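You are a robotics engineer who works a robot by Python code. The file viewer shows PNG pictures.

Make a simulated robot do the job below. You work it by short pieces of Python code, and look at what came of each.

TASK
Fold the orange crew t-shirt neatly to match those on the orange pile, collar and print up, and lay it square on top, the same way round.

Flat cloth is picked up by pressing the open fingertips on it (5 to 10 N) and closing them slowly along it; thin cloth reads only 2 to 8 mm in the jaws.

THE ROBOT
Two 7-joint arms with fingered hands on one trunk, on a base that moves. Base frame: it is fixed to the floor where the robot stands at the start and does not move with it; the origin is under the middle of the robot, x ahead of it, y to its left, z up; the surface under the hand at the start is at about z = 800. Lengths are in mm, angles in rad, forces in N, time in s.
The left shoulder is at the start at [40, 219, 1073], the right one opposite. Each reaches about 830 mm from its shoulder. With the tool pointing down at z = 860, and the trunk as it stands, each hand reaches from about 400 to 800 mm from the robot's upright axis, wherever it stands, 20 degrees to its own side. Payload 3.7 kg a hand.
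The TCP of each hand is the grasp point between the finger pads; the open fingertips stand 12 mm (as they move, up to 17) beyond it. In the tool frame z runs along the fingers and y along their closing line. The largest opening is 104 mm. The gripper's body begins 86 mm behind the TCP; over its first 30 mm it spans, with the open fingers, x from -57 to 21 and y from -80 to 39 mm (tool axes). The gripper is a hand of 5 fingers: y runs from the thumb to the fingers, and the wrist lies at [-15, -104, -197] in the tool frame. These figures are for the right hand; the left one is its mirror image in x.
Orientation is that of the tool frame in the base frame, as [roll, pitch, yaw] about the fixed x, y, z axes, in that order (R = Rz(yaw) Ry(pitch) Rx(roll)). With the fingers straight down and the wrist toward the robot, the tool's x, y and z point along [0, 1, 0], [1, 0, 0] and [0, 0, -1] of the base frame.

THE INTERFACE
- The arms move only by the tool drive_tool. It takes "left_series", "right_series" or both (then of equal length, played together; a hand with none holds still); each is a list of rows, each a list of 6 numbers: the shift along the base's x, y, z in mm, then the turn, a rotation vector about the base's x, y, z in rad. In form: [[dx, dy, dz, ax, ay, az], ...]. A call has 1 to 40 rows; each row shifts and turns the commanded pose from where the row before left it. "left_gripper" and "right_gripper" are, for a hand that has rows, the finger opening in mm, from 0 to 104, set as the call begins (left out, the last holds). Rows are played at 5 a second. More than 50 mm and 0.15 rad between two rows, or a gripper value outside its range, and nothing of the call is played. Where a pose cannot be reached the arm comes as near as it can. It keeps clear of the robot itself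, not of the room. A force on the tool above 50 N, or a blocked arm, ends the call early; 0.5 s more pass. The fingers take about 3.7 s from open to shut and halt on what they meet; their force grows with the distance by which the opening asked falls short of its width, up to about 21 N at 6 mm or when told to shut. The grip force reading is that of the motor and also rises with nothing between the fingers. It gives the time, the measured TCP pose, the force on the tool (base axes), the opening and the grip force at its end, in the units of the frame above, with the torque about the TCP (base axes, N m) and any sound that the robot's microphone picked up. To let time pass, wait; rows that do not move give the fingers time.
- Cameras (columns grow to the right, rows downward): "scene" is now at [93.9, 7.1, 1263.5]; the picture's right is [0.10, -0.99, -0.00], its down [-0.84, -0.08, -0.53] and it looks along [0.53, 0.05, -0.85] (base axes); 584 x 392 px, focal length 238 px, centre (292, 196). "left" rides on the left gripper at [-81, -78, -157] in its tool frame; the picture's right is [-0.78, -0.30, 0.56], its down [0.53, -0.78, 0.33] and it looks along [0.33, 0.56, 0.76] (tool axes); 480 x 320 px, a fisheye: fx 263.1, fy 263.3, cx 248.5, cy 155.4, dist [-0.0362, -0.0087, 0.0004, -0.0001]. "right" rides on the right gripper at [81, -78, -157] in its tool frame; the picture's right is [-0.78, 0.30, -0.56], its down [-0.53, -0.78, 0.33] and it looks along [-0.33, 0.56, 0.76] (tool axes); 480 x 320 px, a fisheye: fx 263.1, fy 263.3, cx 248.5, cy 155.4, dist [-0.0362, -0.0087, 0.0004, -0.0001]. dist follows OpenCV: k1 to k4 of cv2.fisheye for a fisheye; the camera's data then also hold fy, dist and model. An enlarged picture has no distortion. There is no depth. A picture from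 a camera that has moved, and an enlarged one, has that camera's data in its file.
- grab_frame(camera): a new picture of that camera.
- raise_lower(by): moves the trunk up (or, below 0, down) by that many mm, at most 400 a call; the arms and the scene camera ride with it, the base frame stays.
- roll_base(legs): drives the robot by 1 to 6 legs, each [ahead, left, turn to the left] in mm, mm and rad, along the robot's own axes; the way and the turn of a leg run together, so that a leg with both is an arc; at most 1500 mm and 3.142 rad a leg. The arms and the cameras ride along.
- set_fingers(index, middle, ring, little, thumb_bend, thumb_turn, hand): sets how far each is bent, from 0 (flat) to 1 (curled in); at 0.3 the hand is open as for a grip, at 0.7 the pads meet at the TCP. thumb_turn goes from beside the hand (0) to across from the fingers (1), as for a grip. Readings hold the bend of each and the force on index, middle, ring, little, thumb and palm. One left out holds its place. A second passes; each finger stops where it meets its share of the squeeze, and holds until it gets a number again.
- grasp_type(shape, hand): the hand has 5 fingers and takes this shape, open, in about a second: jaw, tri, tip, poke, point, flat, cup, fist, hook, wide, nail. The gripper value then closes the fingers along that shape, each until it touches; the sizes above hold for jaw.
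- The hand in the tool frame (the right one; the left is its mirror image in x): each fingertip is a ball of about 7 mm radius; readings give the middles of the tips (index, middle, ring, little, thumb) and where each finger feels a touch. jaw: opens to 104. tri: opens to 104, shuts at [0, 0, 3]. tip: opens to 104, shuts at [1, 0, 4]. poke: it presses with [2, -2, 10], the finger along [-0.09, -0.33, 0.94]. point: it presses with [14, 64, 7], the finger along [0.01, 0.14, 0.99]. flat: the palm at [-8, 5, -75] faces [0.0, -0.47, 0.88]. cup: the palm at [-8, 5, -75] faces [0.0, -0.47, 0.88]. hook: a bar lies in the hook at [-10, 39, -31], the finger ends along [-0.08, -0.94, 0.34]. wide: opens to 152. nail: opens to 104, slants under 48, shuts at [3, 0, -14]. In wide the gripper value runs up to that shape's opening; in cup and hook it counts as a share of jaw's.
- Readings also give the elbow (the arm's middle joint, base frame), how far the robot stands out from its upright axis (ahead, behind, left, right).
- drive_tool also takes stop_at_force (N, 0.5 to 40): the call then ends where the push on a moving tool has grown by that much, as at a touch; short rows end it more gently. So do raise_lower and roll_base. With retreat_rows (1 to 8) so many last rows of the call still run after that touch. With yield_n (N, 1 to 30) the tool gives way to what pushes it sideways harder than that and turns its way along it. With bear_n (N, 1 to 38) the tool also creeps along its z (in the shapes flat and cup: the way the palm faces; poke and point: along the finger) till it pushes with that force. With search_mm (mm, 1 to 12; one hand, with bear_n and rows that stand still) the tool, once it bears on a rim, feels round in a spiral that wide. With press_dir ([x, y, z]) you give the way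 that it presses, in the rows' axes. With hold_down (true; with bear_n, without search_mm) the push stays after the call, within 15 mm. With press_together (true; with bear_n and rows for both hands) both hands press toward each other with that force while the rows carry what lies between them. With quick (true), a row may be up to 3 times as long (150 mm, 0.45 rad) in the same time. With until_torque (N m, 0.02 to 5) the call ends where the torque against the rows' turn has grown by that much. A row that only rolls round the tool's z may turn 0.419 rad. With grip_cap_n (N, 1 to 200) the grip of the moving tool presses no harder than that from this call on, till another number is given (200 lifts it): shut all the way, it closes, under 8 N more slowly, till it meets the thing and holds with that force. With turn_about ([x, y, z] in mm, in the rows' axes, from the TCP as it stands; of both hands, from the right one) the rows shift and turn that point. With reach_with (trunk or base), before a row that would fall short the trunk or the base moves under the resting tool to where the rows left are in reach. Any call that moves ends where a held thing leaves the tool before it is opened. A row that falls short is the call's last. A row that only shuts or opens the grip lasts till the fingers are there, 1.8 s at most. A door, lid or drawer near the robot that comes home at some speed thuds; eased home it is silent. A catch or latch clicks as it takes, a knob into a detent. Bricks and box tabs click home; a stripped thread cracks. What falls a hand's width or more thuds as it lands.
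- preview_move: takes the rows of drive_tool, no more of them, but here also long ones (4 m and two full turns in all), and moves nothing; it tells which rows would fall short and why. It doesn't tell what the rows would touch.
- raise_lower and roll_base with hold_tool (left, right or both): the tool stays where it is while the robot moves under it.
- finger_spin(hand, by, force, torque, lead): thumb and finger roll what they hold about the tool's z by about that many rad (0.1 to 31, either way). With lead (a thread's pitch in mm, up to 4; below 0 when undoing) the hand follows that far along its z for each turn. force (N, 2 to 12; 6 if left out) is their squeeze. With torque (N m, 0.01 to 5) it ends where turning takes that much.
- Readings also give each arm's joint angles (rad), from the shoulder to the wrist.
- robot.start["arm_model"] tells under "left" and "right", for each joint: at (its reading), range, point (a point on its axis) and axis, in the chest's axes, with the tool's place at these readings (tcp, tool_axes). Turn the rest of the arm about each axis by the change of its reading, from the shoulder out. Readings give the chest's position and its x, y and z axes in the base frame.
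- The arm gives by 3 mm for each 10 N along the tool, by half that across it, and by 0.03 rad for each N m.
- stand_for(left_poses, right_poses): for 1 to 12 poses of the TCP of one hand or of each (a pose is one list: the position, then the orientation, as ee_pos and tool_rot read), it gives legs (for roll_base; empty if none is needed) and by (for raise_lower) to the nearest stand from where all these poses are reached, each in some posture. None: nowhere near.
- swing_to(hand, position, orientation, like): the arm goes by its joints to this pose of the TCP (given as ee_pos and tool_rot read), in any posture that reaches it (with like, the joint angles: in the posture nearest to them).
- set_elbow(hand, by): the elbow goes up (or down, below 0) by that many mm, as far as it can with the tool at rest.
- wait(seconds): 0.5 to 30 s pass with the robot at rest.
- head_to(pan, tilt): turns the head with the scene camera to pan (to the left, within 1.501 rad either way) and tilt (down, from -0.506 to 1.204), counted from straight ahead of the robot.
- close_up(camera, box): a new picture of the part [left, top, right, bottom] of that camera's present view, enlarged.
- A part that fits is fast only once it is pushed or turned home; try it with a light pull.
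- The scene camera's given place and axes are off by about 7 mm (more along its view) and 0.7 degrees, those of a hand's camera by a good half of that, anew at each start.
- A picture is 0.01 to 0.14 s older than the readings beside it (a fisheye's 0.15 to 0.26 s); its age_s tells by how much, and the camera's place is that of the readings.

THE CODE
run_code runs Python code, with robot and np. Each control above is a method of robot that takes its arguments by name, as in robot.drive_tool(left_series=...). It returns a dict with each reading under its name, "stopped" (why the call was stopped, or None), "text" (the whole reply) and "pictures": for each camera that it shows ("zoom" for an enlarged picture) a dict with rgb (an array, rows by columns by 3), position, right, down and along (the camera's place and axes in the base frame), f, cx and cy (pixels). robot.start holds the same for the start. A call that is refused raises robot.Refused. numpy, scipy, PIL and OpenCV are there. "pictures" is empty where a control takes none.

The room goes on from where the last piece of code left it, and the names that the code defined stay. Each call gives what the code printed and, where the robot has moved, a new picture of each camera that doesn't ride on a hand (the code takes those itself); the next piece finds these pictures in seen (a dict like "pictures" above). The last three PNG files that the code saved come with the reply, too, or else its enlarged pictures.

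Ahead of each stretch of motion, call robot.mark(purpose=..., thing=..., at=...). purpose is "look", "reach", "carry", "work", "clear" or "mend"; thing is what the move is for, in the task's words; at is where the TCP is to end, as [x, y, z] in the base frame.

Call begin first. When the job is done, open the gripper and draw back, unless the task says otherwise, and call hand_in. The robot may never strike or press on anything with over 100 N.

Request:
begin()

```text
The code runs in /workdir/runs/start0.
time_s: 0.0
left_ee_pos: [483.2, 150.3, 1102.8]
left_tool_rot: [3.136, -0.003, 1.576]
left_force: [0.0, 0.0, 0.0]
left_wrist_torque: [0.0, 0.0, 0.0]
left_finger_gap: 103.6
left_grasp_force: 0.0
left_shape: jaw
left_bend: [0.3, 0.3, 0.3, 0.3, 0.3, 0.97]
left_finger forces: [0.0, 0.0, 0.0, 0.1, 0.0, 0.1]
left_fingertips: [[-5.8, 57.8, 3.0], [10.7, 59.0, 4.1], [27.8, 59.7, -0.1], [43.0, 57.5, -18.9], [-0.2, -58.9, 2.6]]
left_joint angles: [1.972, 0.705, -1.321, 1.808, 1.403, -1.702, 1.072]
left_elbow: [272.1, 409.8, 1177.0]
right_ee_pos: [493.8, -240.0, 1075.3]
right_tool_rot: [-3.135, 0.002, 1.58]
right_force: [0.0, 0.0, 0.0]
right_wrist_torque: [0.0, 0.0, 0.0]
right_finger_gap: 103.6
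right_grasp_force: 0.1
right_shape: jaw
right_bend: [0.3, 0.3, 0.3, 0.3, 0.3, 0.97]
right_finger forces: [0.0, 0.1, 0.0, 0.0, 0.0, 0.1]
right_fingertips: [[5.6, 58.0, 2.6], [-10.5, 59.2, 4.2], [-28.2, 58.8, 0.8], [-42.2, 57.4, -17.9], [-0.4, -58.9, 2.5]]
right_joint angles: [1.784, 0.918, -1.166, 1.829, -1.801, 1.688, -2.306]
right_elbow: [241.2, -460.2, 1124.0]
trunk travel left (down, up): [-310.0, 161.0]
robot x, y, heading: [-4.3, -1.7, 0.001]
stands out: [570.0, 390.0, 480.0, 540.0]
chest position: [0.9, -0.2, 1073.6]
chest axes: [[1.0, 0.0, -0.0009], [0.0, 1.0, 0.0002], [0.0009, -0.0002, 1.0]]
head pan, tilt: [0.099, 1.012]
at 0 s; pictures: scene
```

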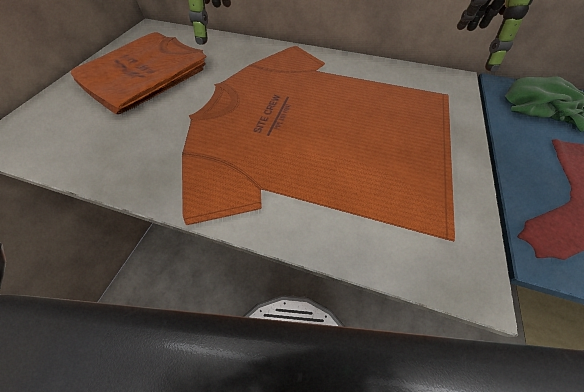

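```python
import json
print({k:v for k,v in robot.start.items() if k not in('pictures','text')})
p=robot.start['pictures']['scene']
print({k:v for k,v in p.items() if k!='rgb'})
from PIL import Image
r=robot.grab_frame(camera='scene')
Image.fromarray(r['pictures']['scene']['rgb']).resize((1752,1176),Image.LANCZOS).save('s.png')
z=robot.close_up(camera='scene',box=[60,20,220,125])
Image.fromarray(z['pictures']['zoom']['rgb']).save('pile.png')
print({k:v for k,v in z['pictures']['zoom'].items() if k!='rgb'},z['pictures']['zoom']['rgb'].shape)
```

```text
{'stopped': None, 'time_s': 0.0, 'left_ee_pos': [483.2, 150.3, 1102.8], 'left_tool_rot': [3.136, -0.003, 1.576], 'left_force': [0.0, 0.0, 0.0], 'left_wrist_torque': [0.0, 0.0, 0.0], 'left_finger_gap': 103.6, 'left_grasp_force': 0.0, 'left_shape': 'jaw', 'left_bend': [0.3, 0.3, 0.3, 0.3, 0.3, 0.97], 'left_finger forces': [0.0, 0.0, 0.0, 0.1, 0.0, 0.1], 'left_fingertips': [[-5.8, 57.8, 3.0], [10.7, 59.0, 4.1], [27.8, 59.7, -0.1], [43.0, 57.5, -18.9], [-0.2, -58.9, 2.6]], 'left_joint angles': [1.972, 0.705, -1.321, 1.808, 1.403, -1.702, 1.072], 'left_elbow': [272.1, 409.8, 1177.0], 'right_ee_pos': [493.8, -240.0, 1075.3], 'right_tool_rot': [-3.135, 0.002, 1.58], 'right_force': [0.0, 0.0, 0.0], 'right_wrist_torque': [0.0, 0.0, 0.0], 'right_finger_gap': 103.6, 'right_grasp_force': 0.1, 'right_shape': 'jaw', 'right_bend': [0.3, 0.3, 0.3, 0.3, 0.3, 0.97], 'right_finger forces': [0.0, 0.1, 0.0, 0.0, 0.0, 0.1], 'right_fingertips': [[5.6, 58.0, 2.6], [-10.5, 59.2, 4.2], [-28.2, 58.8, 0.8], [-42.2, 57.4, -17.9], [-0.4, -58.9, 2.5]], 'right_joint angles': [1.784, 0.918, -1.166, 1.829, -1.801, 1.688, -2.306], 'right_elbow': [241.2, -460.2, 1124.0], 'trunk travel left (down, up)': [-310.0, 161.0], 'robot x, y, heading': [-4.3, -1.7, 0.001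], 'stands out': [570.0, 390.0, 480.0, 540.0], 'chest position': [0.9, -0.2, 1073.6], 'chest axes': [[1.0, 0.0, -0.0009], [0.0, 1.0, 0.0002], [0.0009, -0.0002, 1.0]], 'head pan, tilt': [0.099, 1.012], 'arm_model': {'left': {'at': [1.97309, 0.70511, -1.32052, 1.80834, 1.40359, -1.70239, 1.07093], 'range': [[-1.15192, 2.96706], [-0.40143, 2.56563], [-2.56563, 2.56563], [0.03491, 2.51327], [-2.86234, 2.86234], [-2.00713, 2.00713], [-3.00197, 3.00197]], 'point': [[39.1, 150.8, -0.8], [39.1, 219.3, -0.8], [105.7, 281.0, 27.6], [270.9, 410.2, 103.4], [315.1, 337.8, 148.0], [375.2, 164.7, 225.8], [408.6, 165.0, 182.1]], 'axis': [[0.0, -1.0, 0.0002], [-0.3923, 0.0002, 0.9199], [-0.7005, -0.6482, -0.2986], [0.5277, -0.1888, -0.8282], [-0.3021, 0.8695, -0.3907], [-0.695, -0.4815, -0.534], [-0.6072, -0.0048, 0.7945]], 'slides': [False, False, False, False, False, False, False], 'tcp': [481.1, 150.7, 29.3], 'tool_axes': [[-0.0049, 1.0, 0.0023], [1.0, 0.0049, 0.0068], [0.0068, 0.0023, -1.0]]}, 'right': {'at': [1.7846, 0.91787, -1.16605, 1.82841, -1.80101, 1.68738, -2.30523], 'range': [[-1.15192, 2.96706], [-0.40143, 2.56563], [-2.56563, 2.56563], [0.03491, 2.51327], [-2.86234, 2.86234], [-2.00713, 2.00713], [-3.00197, 3.00197]], 'point': [[39.1, -150.4, -0.7], [39.1, -218.9, -0.7], [95.6, -294.5, 11.6], [239.9, -459.7, 51.2], [297.5, -402.7, 102.3], [388.6, -254.9, 199.7], [421.5, -254.7, 155.6]], 'axis': [[0.0, -1.0, 0.0002], [0.213, -0.0002, -0.9771], [0.5935, -0.7943, 0.1295], [-0.5014, -0.2391, 0.8315], [0.4576, 0.7424, 0.4894], [-0.6005, 0.6639, -0.4457], [0.5981, 0.003, -0.8014]], 'slides': [False, False, False, False, False, False, False], 'tcp': [492.0, -239.5, 1.9], 'tool_axes': [[-0.0085, 1.0, -0.0026], [1.0, 0.0084, -0.0046], [-0.0046, -0.0026, -1.0]]}}}
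{'position': array([  93.9,    7.1, 1263.5]), 'right': array([ 1.00e-01, -9.95e-01, -3.00e-04]), 'down': array([-0.8446, -0.0848, -0.5286]), 'along': array([ 0.5259,  0.0531, -0.8489]), 'f': 238.2, 'cx': 292.0, 'cy': 196.0, 'age_s': 0.062}
{'position': array([  93.9,    7.1, 1263.5]), 'right': array([ 1.00e-01, -9.95e-01, -3.00e-04]), 'down': array([-0.8446, -0.0848, -0.5286]), 'along': array([ 0.5259,  0.0531, -0.8489]), 'f': 869.5, 'cx': 846.8, 'cy': 646.8, 'age_s': 0.062} (392, 584, 3)
at 0 s; pictures: s.png, pile.png
```

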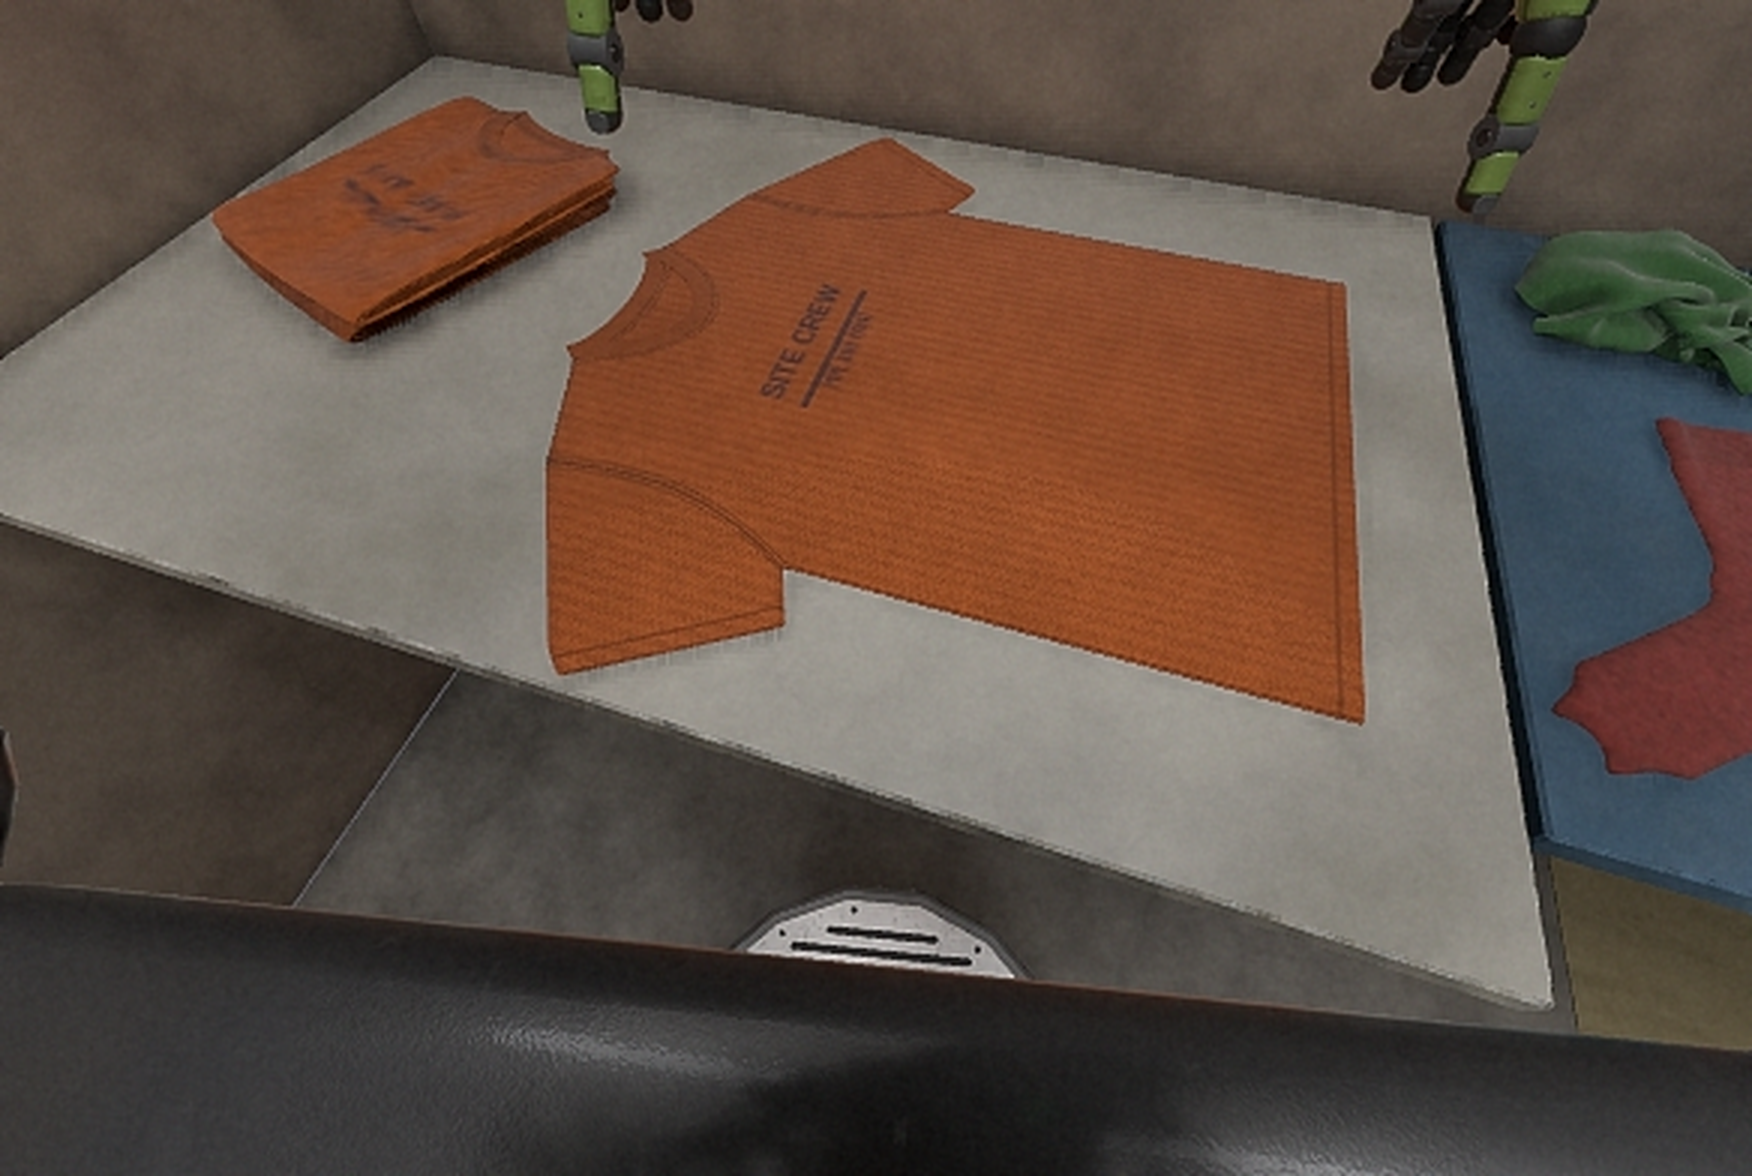

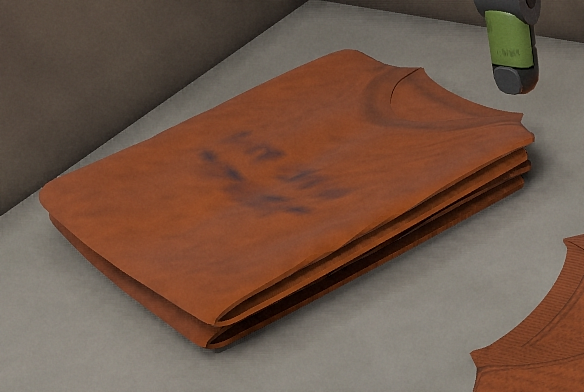

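```python
import cv2
from PIL import Image, ImageDraw
from scipy.spatial.transform import Rotation as Rot
def ray(p,u,v):
    if p.get('model')=='fisheye' or ('dist' in p and p['dist'] is not None and len(p['dist'])==4):
        K=np.array([[p['f'],0,p['cx']],[0,p.get('fy',p['f']),p['cy']],[0,0,1.]])
        xy=cv2.fisheye.undistortPoints(np.array([[[u,v]]],float),K,np.array(p['dist'],float))[0,0]
    else: xy=[(u-p['cx'])/p['f'],(v-p['cy'])/p['f']]
    return np.array(p['along'])+xy[0]*np.array(p['right'])+xy[1]*np.array(p['down'])
def bp(p,u,v,z=800):
    d=ray(p,u,v);o=np.array(p['position']);return o+d*(z-o[2])/d[2]
def proj(p,P):
    P=np.asarray(P,float);d=P-np.array(p['position'])
    x=d@np.array(p['right']);y=d@np.array(p['down']);z=d@np.array(p['along'])
    if 'dist' in p and p['dist'] is not None:
        r=np.hypot(x,y)+1e-9;th=np.arctan2(r,z);k=p['dist']
        td=th*(1+k[0]*th**2+k[1]*th**4+k[2]*th**6+k[3]*th**8)
        return np.stack([p['cx']+p['f']*td*x/r,p['cy']+p.get('fy',p['f'])*td*y/r],-1)
    z=np.where(z>1,z,1e-3)
    return np.stack([p['cx']+p['f']*x/z,p['cy']+p['f']*y/z],-1)
def ortho(p,name,x0=100,x1=1150,y0=-500,y1=1000,z=800,s=1.0,grid=100,pts=None):
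    xs=np.arange(x1,x0,-1/s);ys=np.arange(y1,y0,-1/s)
    X,Y=np.meshgrid(xs,ys,indexing='ij')
    uv=proj(p,np.stack([X,Y,np.full_like(X,z)],-1)).astype(np.float32)
    im=cv2.remap(p['rgb'],uv[...,0]-0.0,uv[...,1]-0.0,cv2.INTER_CUBIC)
    I=Image.fromarray(im);d=ImageDraw.Draw(I,'RGBA')
    if grid:
        for x in range(int(np.ceil(x0/grid))*grid,int(x1),grid):
            d.line([(0,(x1-x)*s),(I.width,(x1-x)*s)],fill=(0,255,255,70));d.text((2,(x1-x)*s),str(x),fill=(255,255,0))
        for y in range(int(np.ceil(y0/grid))*grid,int(y1),grid):
            d.line([((y1-y)*s,0),((y1-y)*s,I.height)],fill=(0,255,255,70));d.text(((y1-y)*s+2,2),str(y),fill=(255,255,0))
    if pts is not None:
        for q in pts:
            a,b=(y1-q[1])*s,(x1-q[0])*s;d.ellipse([a-3,b-3,a+3,b+3],outline=(0,255,0))
    if name: I.save(name)
    return im
p0=r['pictures']['scene']
ortho(p0,'o.png',x0=50,x1=1200,y0=-600,y1=1100)
for c in('left','right'):
    q=robot.grab_frame(camera=c)['pictures'][c]
    print({k:v for k,v in q.items() if k!='rgb'})
    Image.fromarray(q['rgb']).resize((960,640),Image.LANCZOS).save(c+'.png')
    globals()['q0'+c]=q
```

```text
{'position': array([ 405.3,   67.9, 1259.6]), 'right': array([-0.2895, -0.7762, -0.56  ]), 'down': array([-0.7781,  0.5315, -0.3345]), 'along': array([ 0.5574,  0.339 , -0.7579]), 'f': 263.1, 'cx': 248.5, 'cy': 155.4, 'fy': 263.3, 'dist': array([-0.0362, -0.0087,  0.0004, -0.0001]), 'model': 'fisheye', 'age_s': 0.186}
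{'position': array([ 416.5, -158.4, 1232.4]), 'right': array([ 0.3068, -0.7722,  0.5564]), 'down': array([-0.7744, -0.5423, -0.3258]), 'along': array([ 0.5535, -0.3309, -0.7643]), 'f': 263.1, 'cx': 248.5, 'cy': 155.4, 'fy': 263.3, 'dist': array([-0.0362, -0.0087,  0.0004, -0.0001]), 'model': 'fisheye', 'age_s': 0.252}
at 0 s; pictures: o.png, left.png, right.png
```

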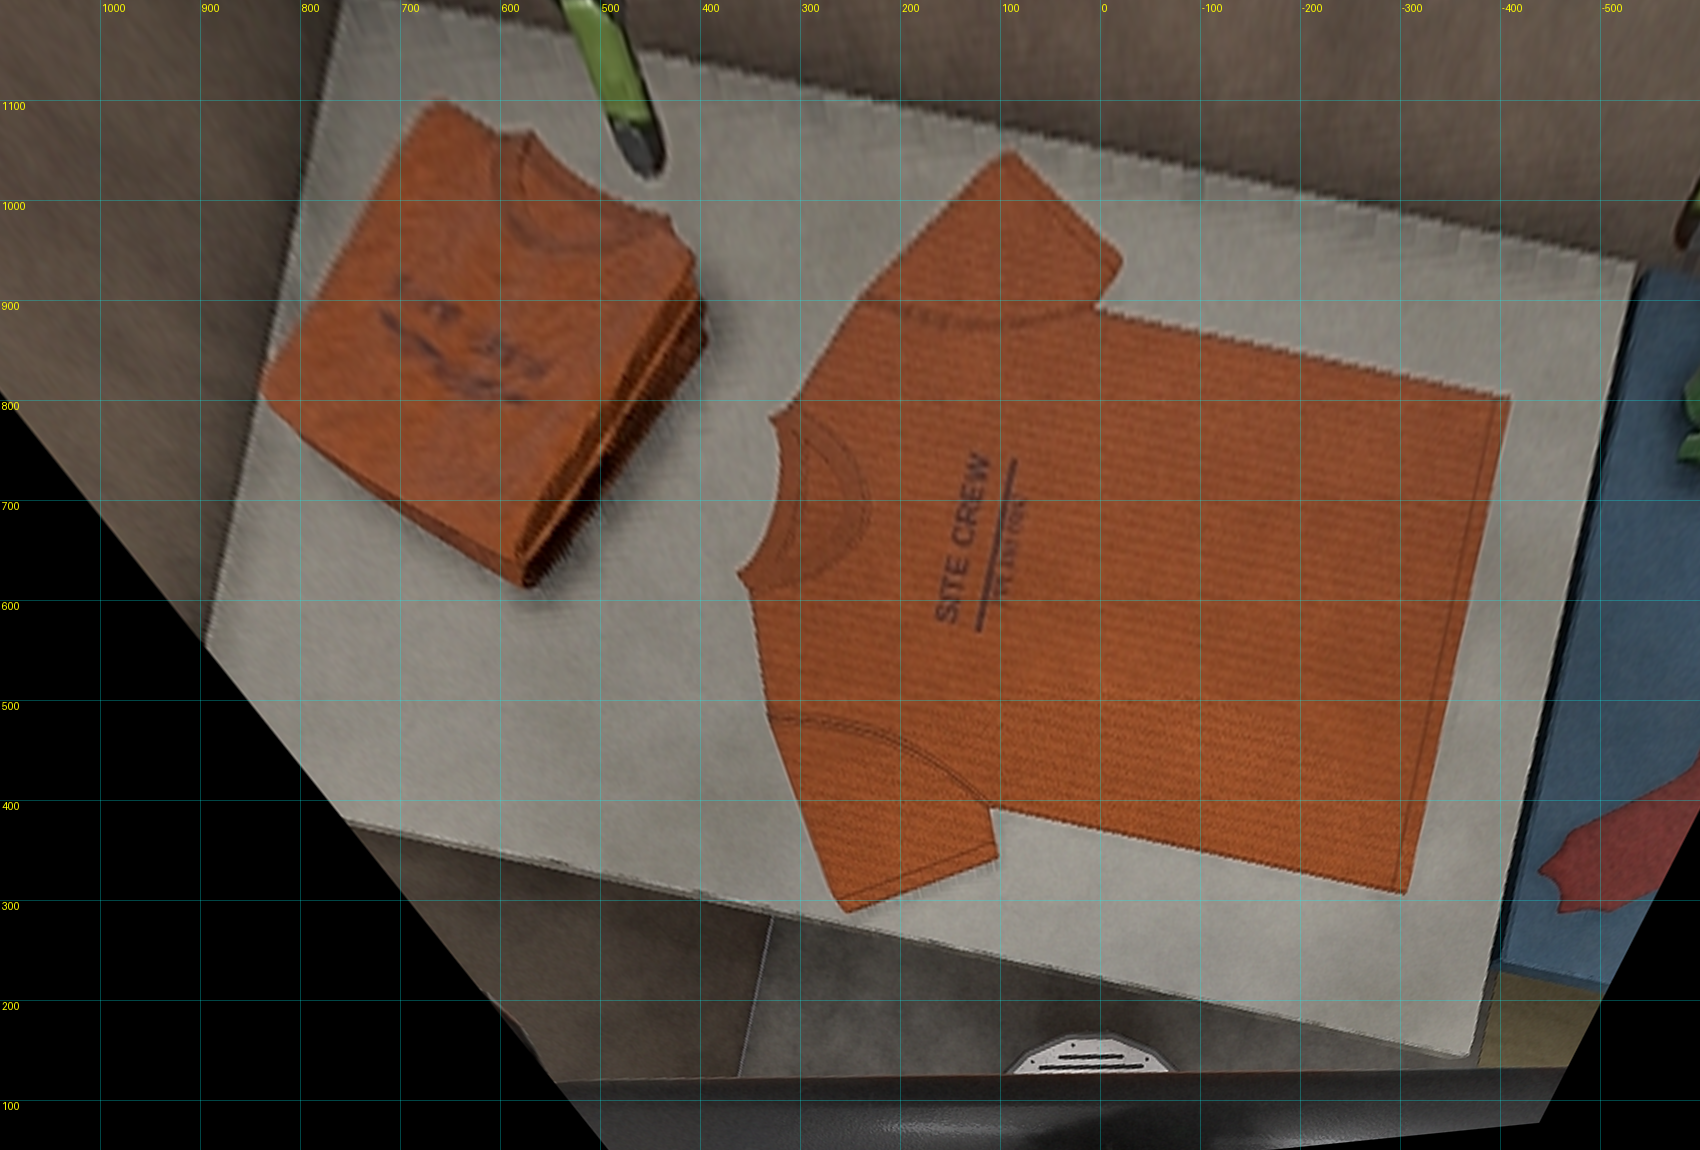

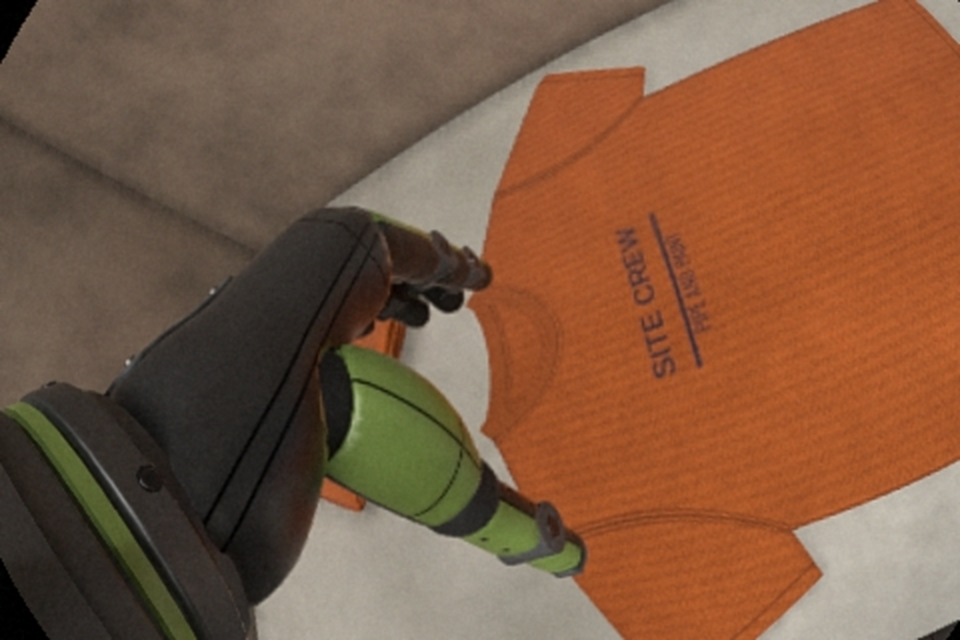

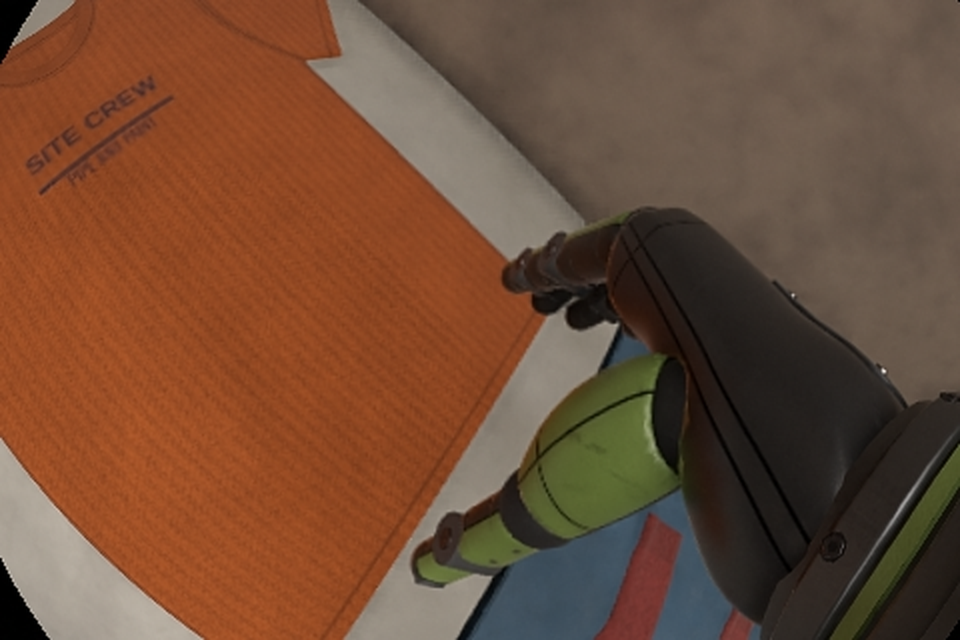

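```python
Z={}
def zoom(box,name,cam='scene',k=2):
    z=robot.close_up(camera=cam,box=box)['pictures']['zoom'];Z[name]=z
    a=z['rgb'].astype(float)
    a=np.clip(255*(a/255)**0.75*1.1,0,255).astype(np.uint8)
    Image.fromarray(a).resize((a.shape[1]*k,a.shape[0]*k),Image.LANCZOS).save(name+'.png');return z
zoom([62,58,160,124],'z1');zoom([125,25,223,91],'z2');zoom([110,55,210,122],'z3');
```

```text
at 0 s; pictures: z1.png, z2.png, z3.png
```

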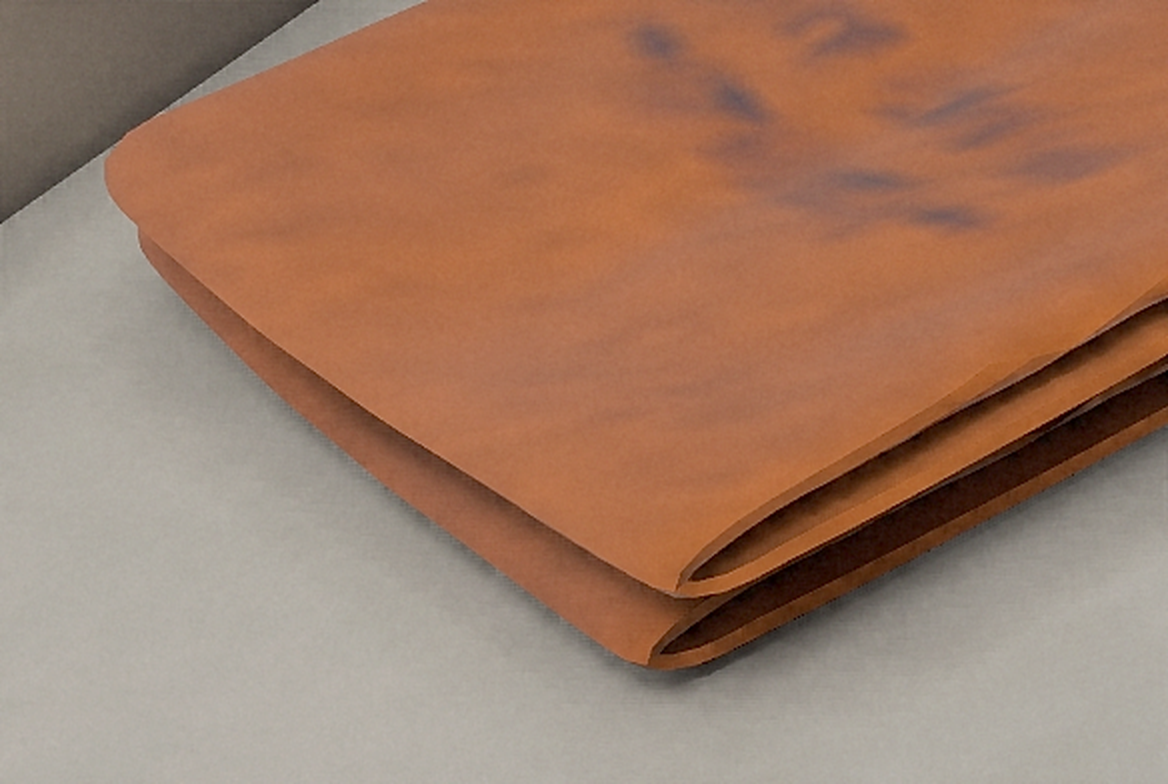

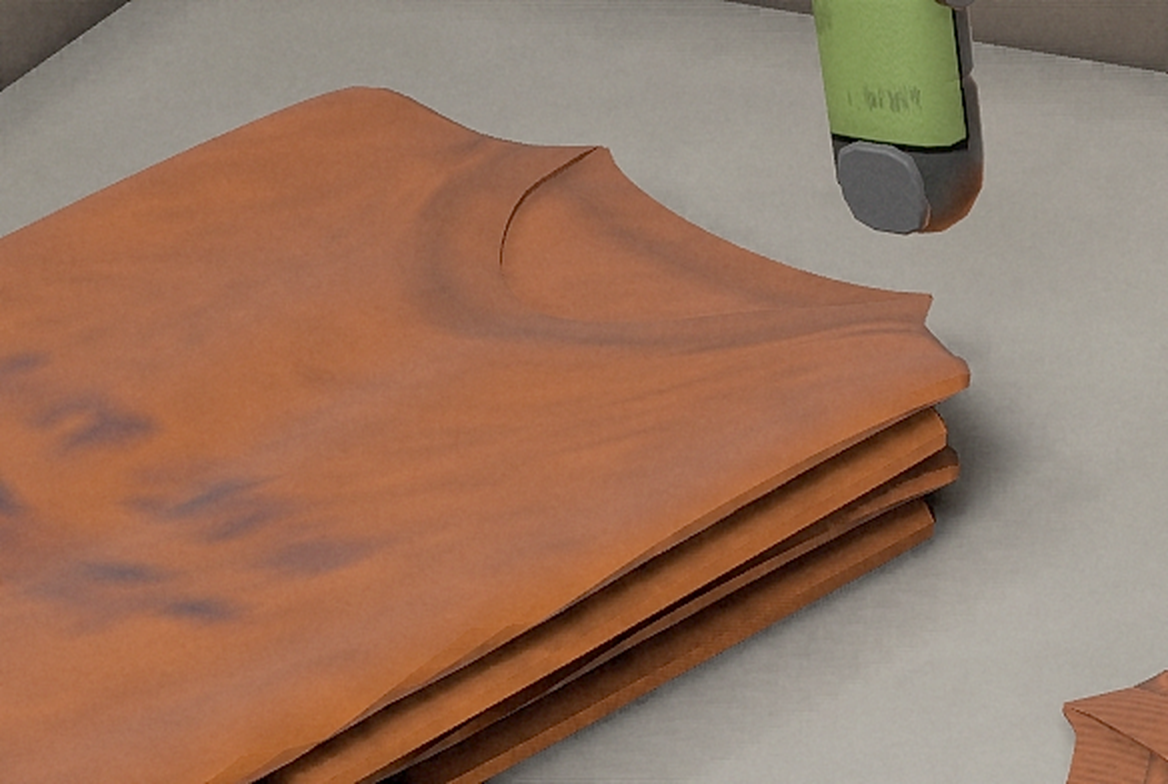

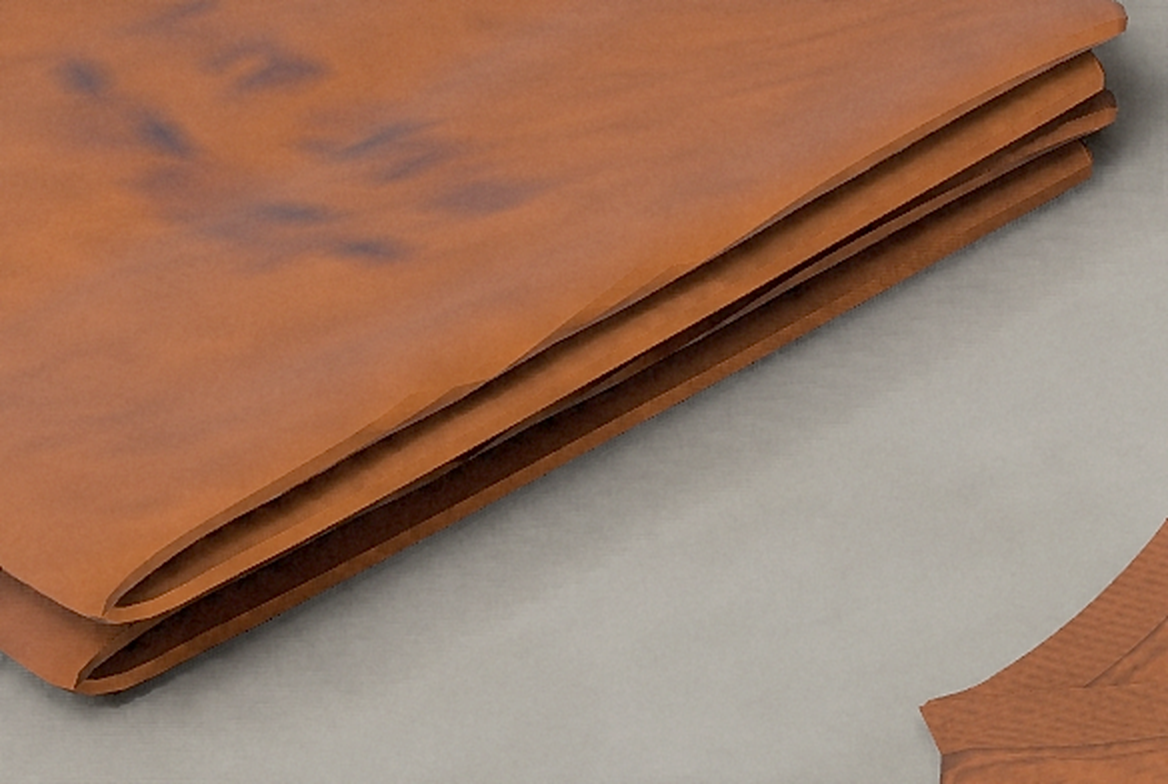

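```python
zoom([165,70,285,150],'z4');zoom([170,150,290,230],'z5');zoom([140,145,260,265],'z6',cam='left');
```

```text
at 0 s; pictures: z4.png, z5.png, z6.png
```

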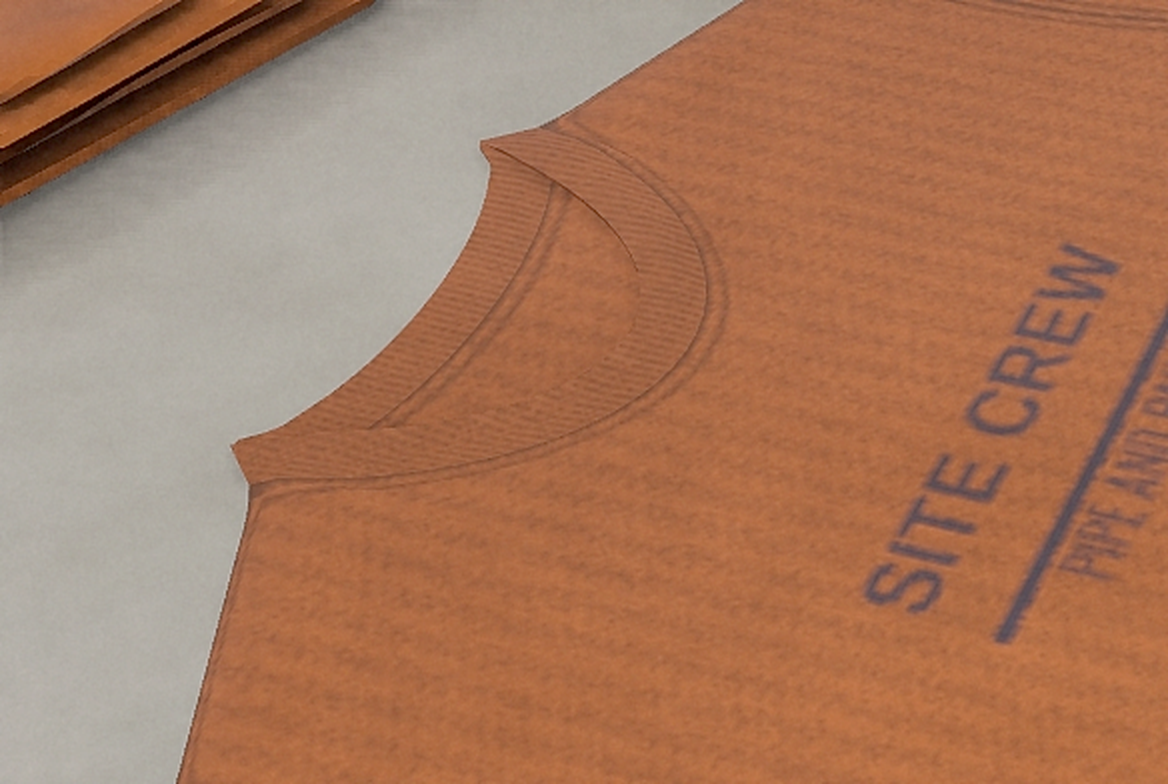

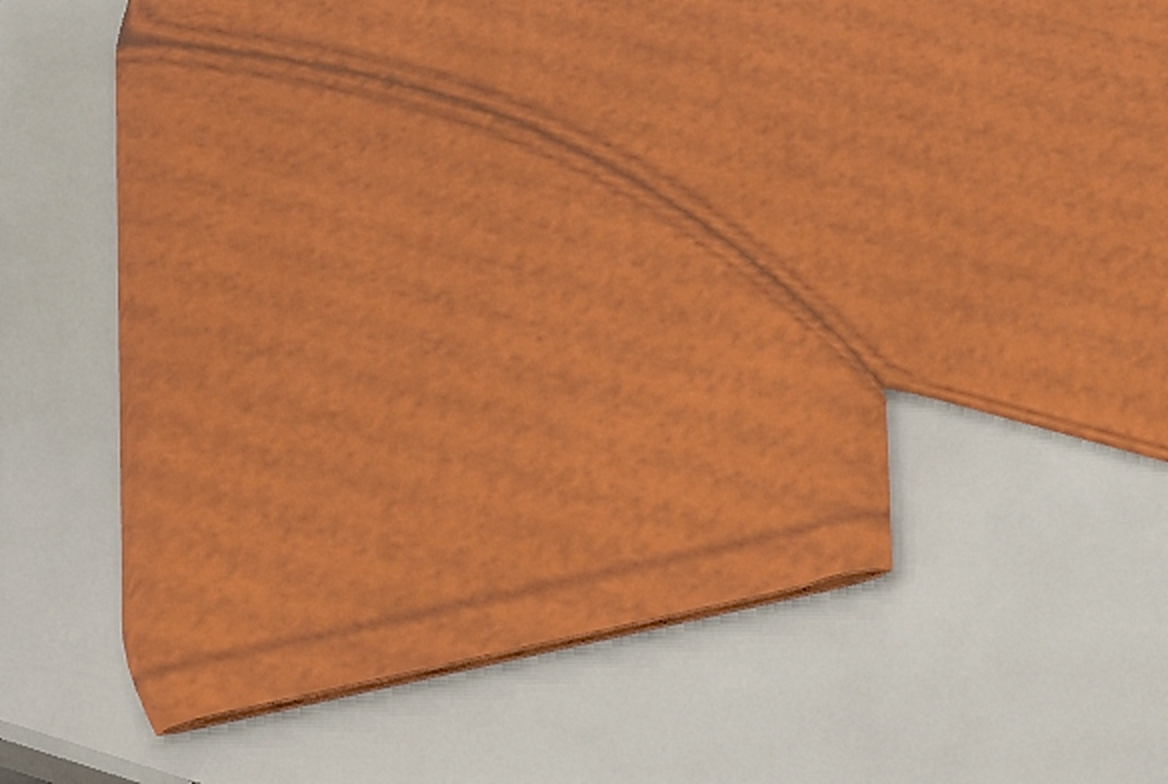

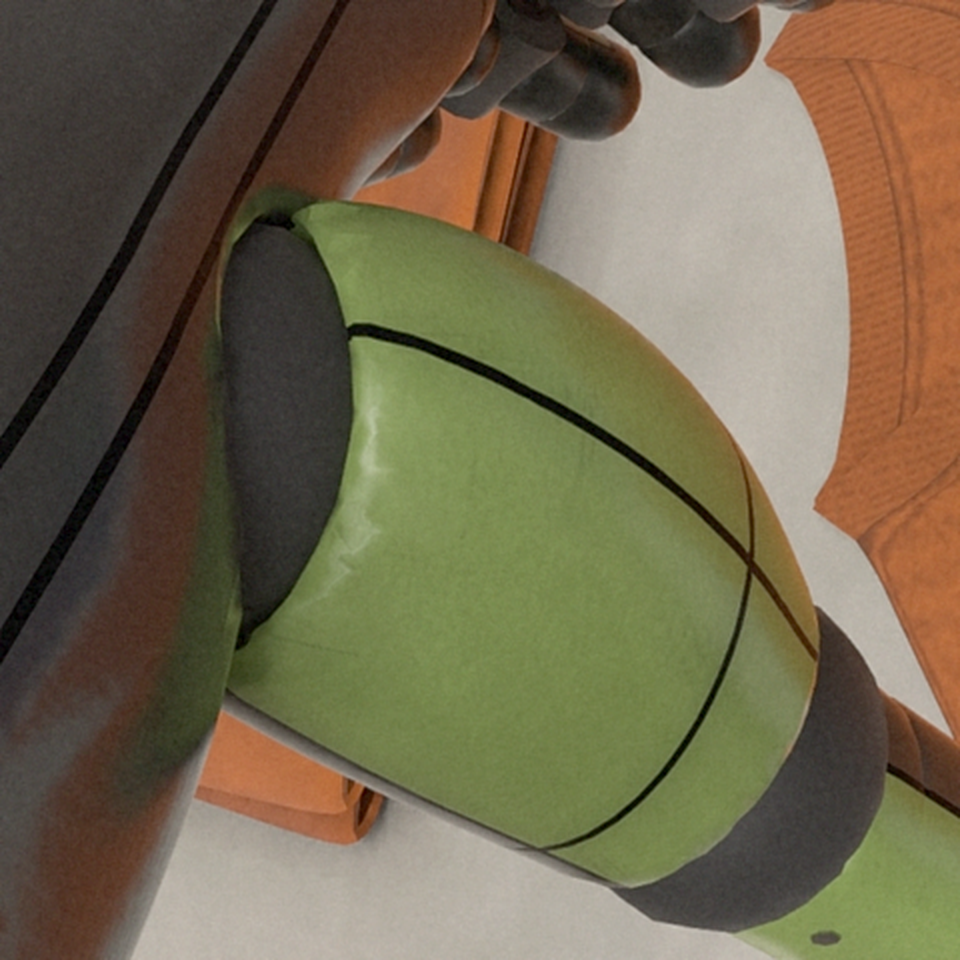

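```python
def tri(obs):
    A=np.zeros((3,3));b=np.zeros(3)
    for p,u,v in obs:
        d=ray(p,u,v);d/=np.linalg.norm(d);M=np.eye(3)-np.outer(d,d);A+=M;b+=M@np.array(p['position'])
    X=np.linalg.solve(A,b)
    res=[np.linalg.norm(np.cross(X-p['position'],ray(p,u,v)/np.linalg.norm(ray(p,u,v)))) for p,u,v in obs]
    return X.round(1),np.round(res,1)
print(tri([(Z['z4'],481/2,141/2),(Z['z6'],765/2,62/2)]))
print(tri([(Z['z4'],231/2,445/2),(Z['z6'],814/2,508/2)]))
print('pile top fold corner',tri([(Z['z1'],678/2,590/2),(Z['z6'],347/2,808/2)]))
print('pile low fold corner',tri([(Z['z1'],648/2,662/2),(Z['z6'],355/2,838/2)]))
print('armpit',tri([(Z['z5'],885/2,389/2),(q0left,793/2,527/2)]))
print('far armpit',tri([(p0,948/3,212/3),(q0left,643/2,97/2),(q0right,307/2,60/2)]))
print('print',tri([(p0,803/3,407/3),(q0left,700/2,367/2),(q0right,40/2,193/2)]))
print('print',tri([(p0,865/3,291/3),(q0left,652/2,213/2),(q0right,173/2,97/2)]))
th=np.radians(-11.8);E1=np.array([np.cos(th),np.sin(th),0]);E2=np.array([-np.sin(th),np.cos(th),0])
def uv(P): P=np.asarray(P);return np.array([P@E1,P@E2,P[2]]).round(1)
for z in(830,840,850,860,870):
    a=bp(Z['z2'],605/2,148/2,z);b=bp(Z['z2'],932/2,295/2,z)
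    c=bp(Z['z2'],968/2,372/2,z);d=bp(Z['z2'],365/2,87/2,z)
    e=bp(Z['z1'],690/2,560/2,z);f=bp(Z['z1'],106/2,160/2,z)
    print(z,'collar',np.linalg.norm(a-b).round(),'sh',np.linalg.norm(c-d).round(),'fold',np.linalg.norm(e-f).round(),'len',np.linalg.norm((a+b)/2-(e+f)/2).round(),[x[:2].round() for x in(a,b,c,d,e,f)])
a=bp(Z['z4'],481/2,141/2,803);b=bp(Z['z4'],231/2,445/2,803);print(np.linalg.norm(a-b),uv(a),uv(b))
print(bp(Z['z2'],932/2,530/2,803),bp(Z['z1'],670/2,668/2,802))
```

```text
(array([771.2, 316.2, 804.9]), array([8.1, 8.1]))
(array([619.7, 349.9, 802.9]), array([8.2, 8.2]))
pile top fold corner (array([602.4, 536.3, 826.6]), array([7.3, 7.3]))
pile low fold corner (array([601.1, 556.7, 805.5]), array([7.3, 7.3]))
armpit (array([389.7, 100.2, 805. ]), array([8.8, 8.8]))
far armpit (array([862.4,  -3.6, 815. ]), array([8.7, 8.1, 7.9]))
print (array([550.2, 108.3, 813.7]), array([9.4, 8.8, 9. ]))
print (array([713.3,  71.7, 816.9]), array([8.9, 9.2, 8.6]))
830 collar 146.0 sh 278.0 fold 275.0 len 343.0 [array([1000.,  526.]), array([926., 400.]), array([886., 378.]), array([1030.,  615.]), array([614., 546.]), array([756., 781.])]
840 collar 143.0 sh 271.0 fold 269.0 len 335.0 [array([979., 514.]), array([907., 391.]), array([868., 369.]), array([1009.,  601.]), array([602., 533.]), array([741., 763.])]
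850 collar 139.0 sh 265.0 fold 262.0 len 327.0 [array([958., 502.]), array([888., 382.]), array([850., 361.]), array([987., 587.]), array([590., 521.]), array([726., 745.])]
860 collar 136.0 sh 259.0 fold 256.0 len 319.0 [array([938., 490.]), array([868., 373.]), array([832., 352.]), array([965., 573.]), array([578., 508.]), array([710., 727.])]
870 collar 133.0 sh 252.0 fold 250.0 len 311.0 [array([917., 478.]), array([849., 364.]), array([813., 343.]), array([944., 559.]), array([566., 496.]), array([695., 709.])]
157.50954628202558 [692.6 478.4 803. ] [535.1 479.3 803. ]
[852.79890504 386.68729878 803.        ] [607.64549624 565.84665127 802.        ]
at 0 s; pictures: none, as the robot has not moved
```

```python
zoom([170,15,230,55],'z7');zoom([460,40,520,80],'z8');zoom([380,75,530,255],'z9');
def Rm(r): return Rot.from_euler('xyz',r).as_matrix()
S=robot.start
for h,zz in(('left','z7'),('right','z8')):
    T=np.array(S[h+'_ee_pos'])+Rm(S[h+'_tool_rot'])@np.array(S[h+'_fingertips'][4]);print(h,T,proj(Z[zz],T)*2,Z[zz]['f']*2*7/np.linalg.norm(T-Z[zz]['position']))
```

```text
left [ 424.31725419  149.80237706 1099.87004826] [798.02403626 562.23174504] 82.10923091445885
right [ 434.89101401 -240.94643397 1073.18916304] [705.64014498 685.03762222] 70.17202768711871
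at 0 s; pictures: z7.png, z8.png, z9.png
```

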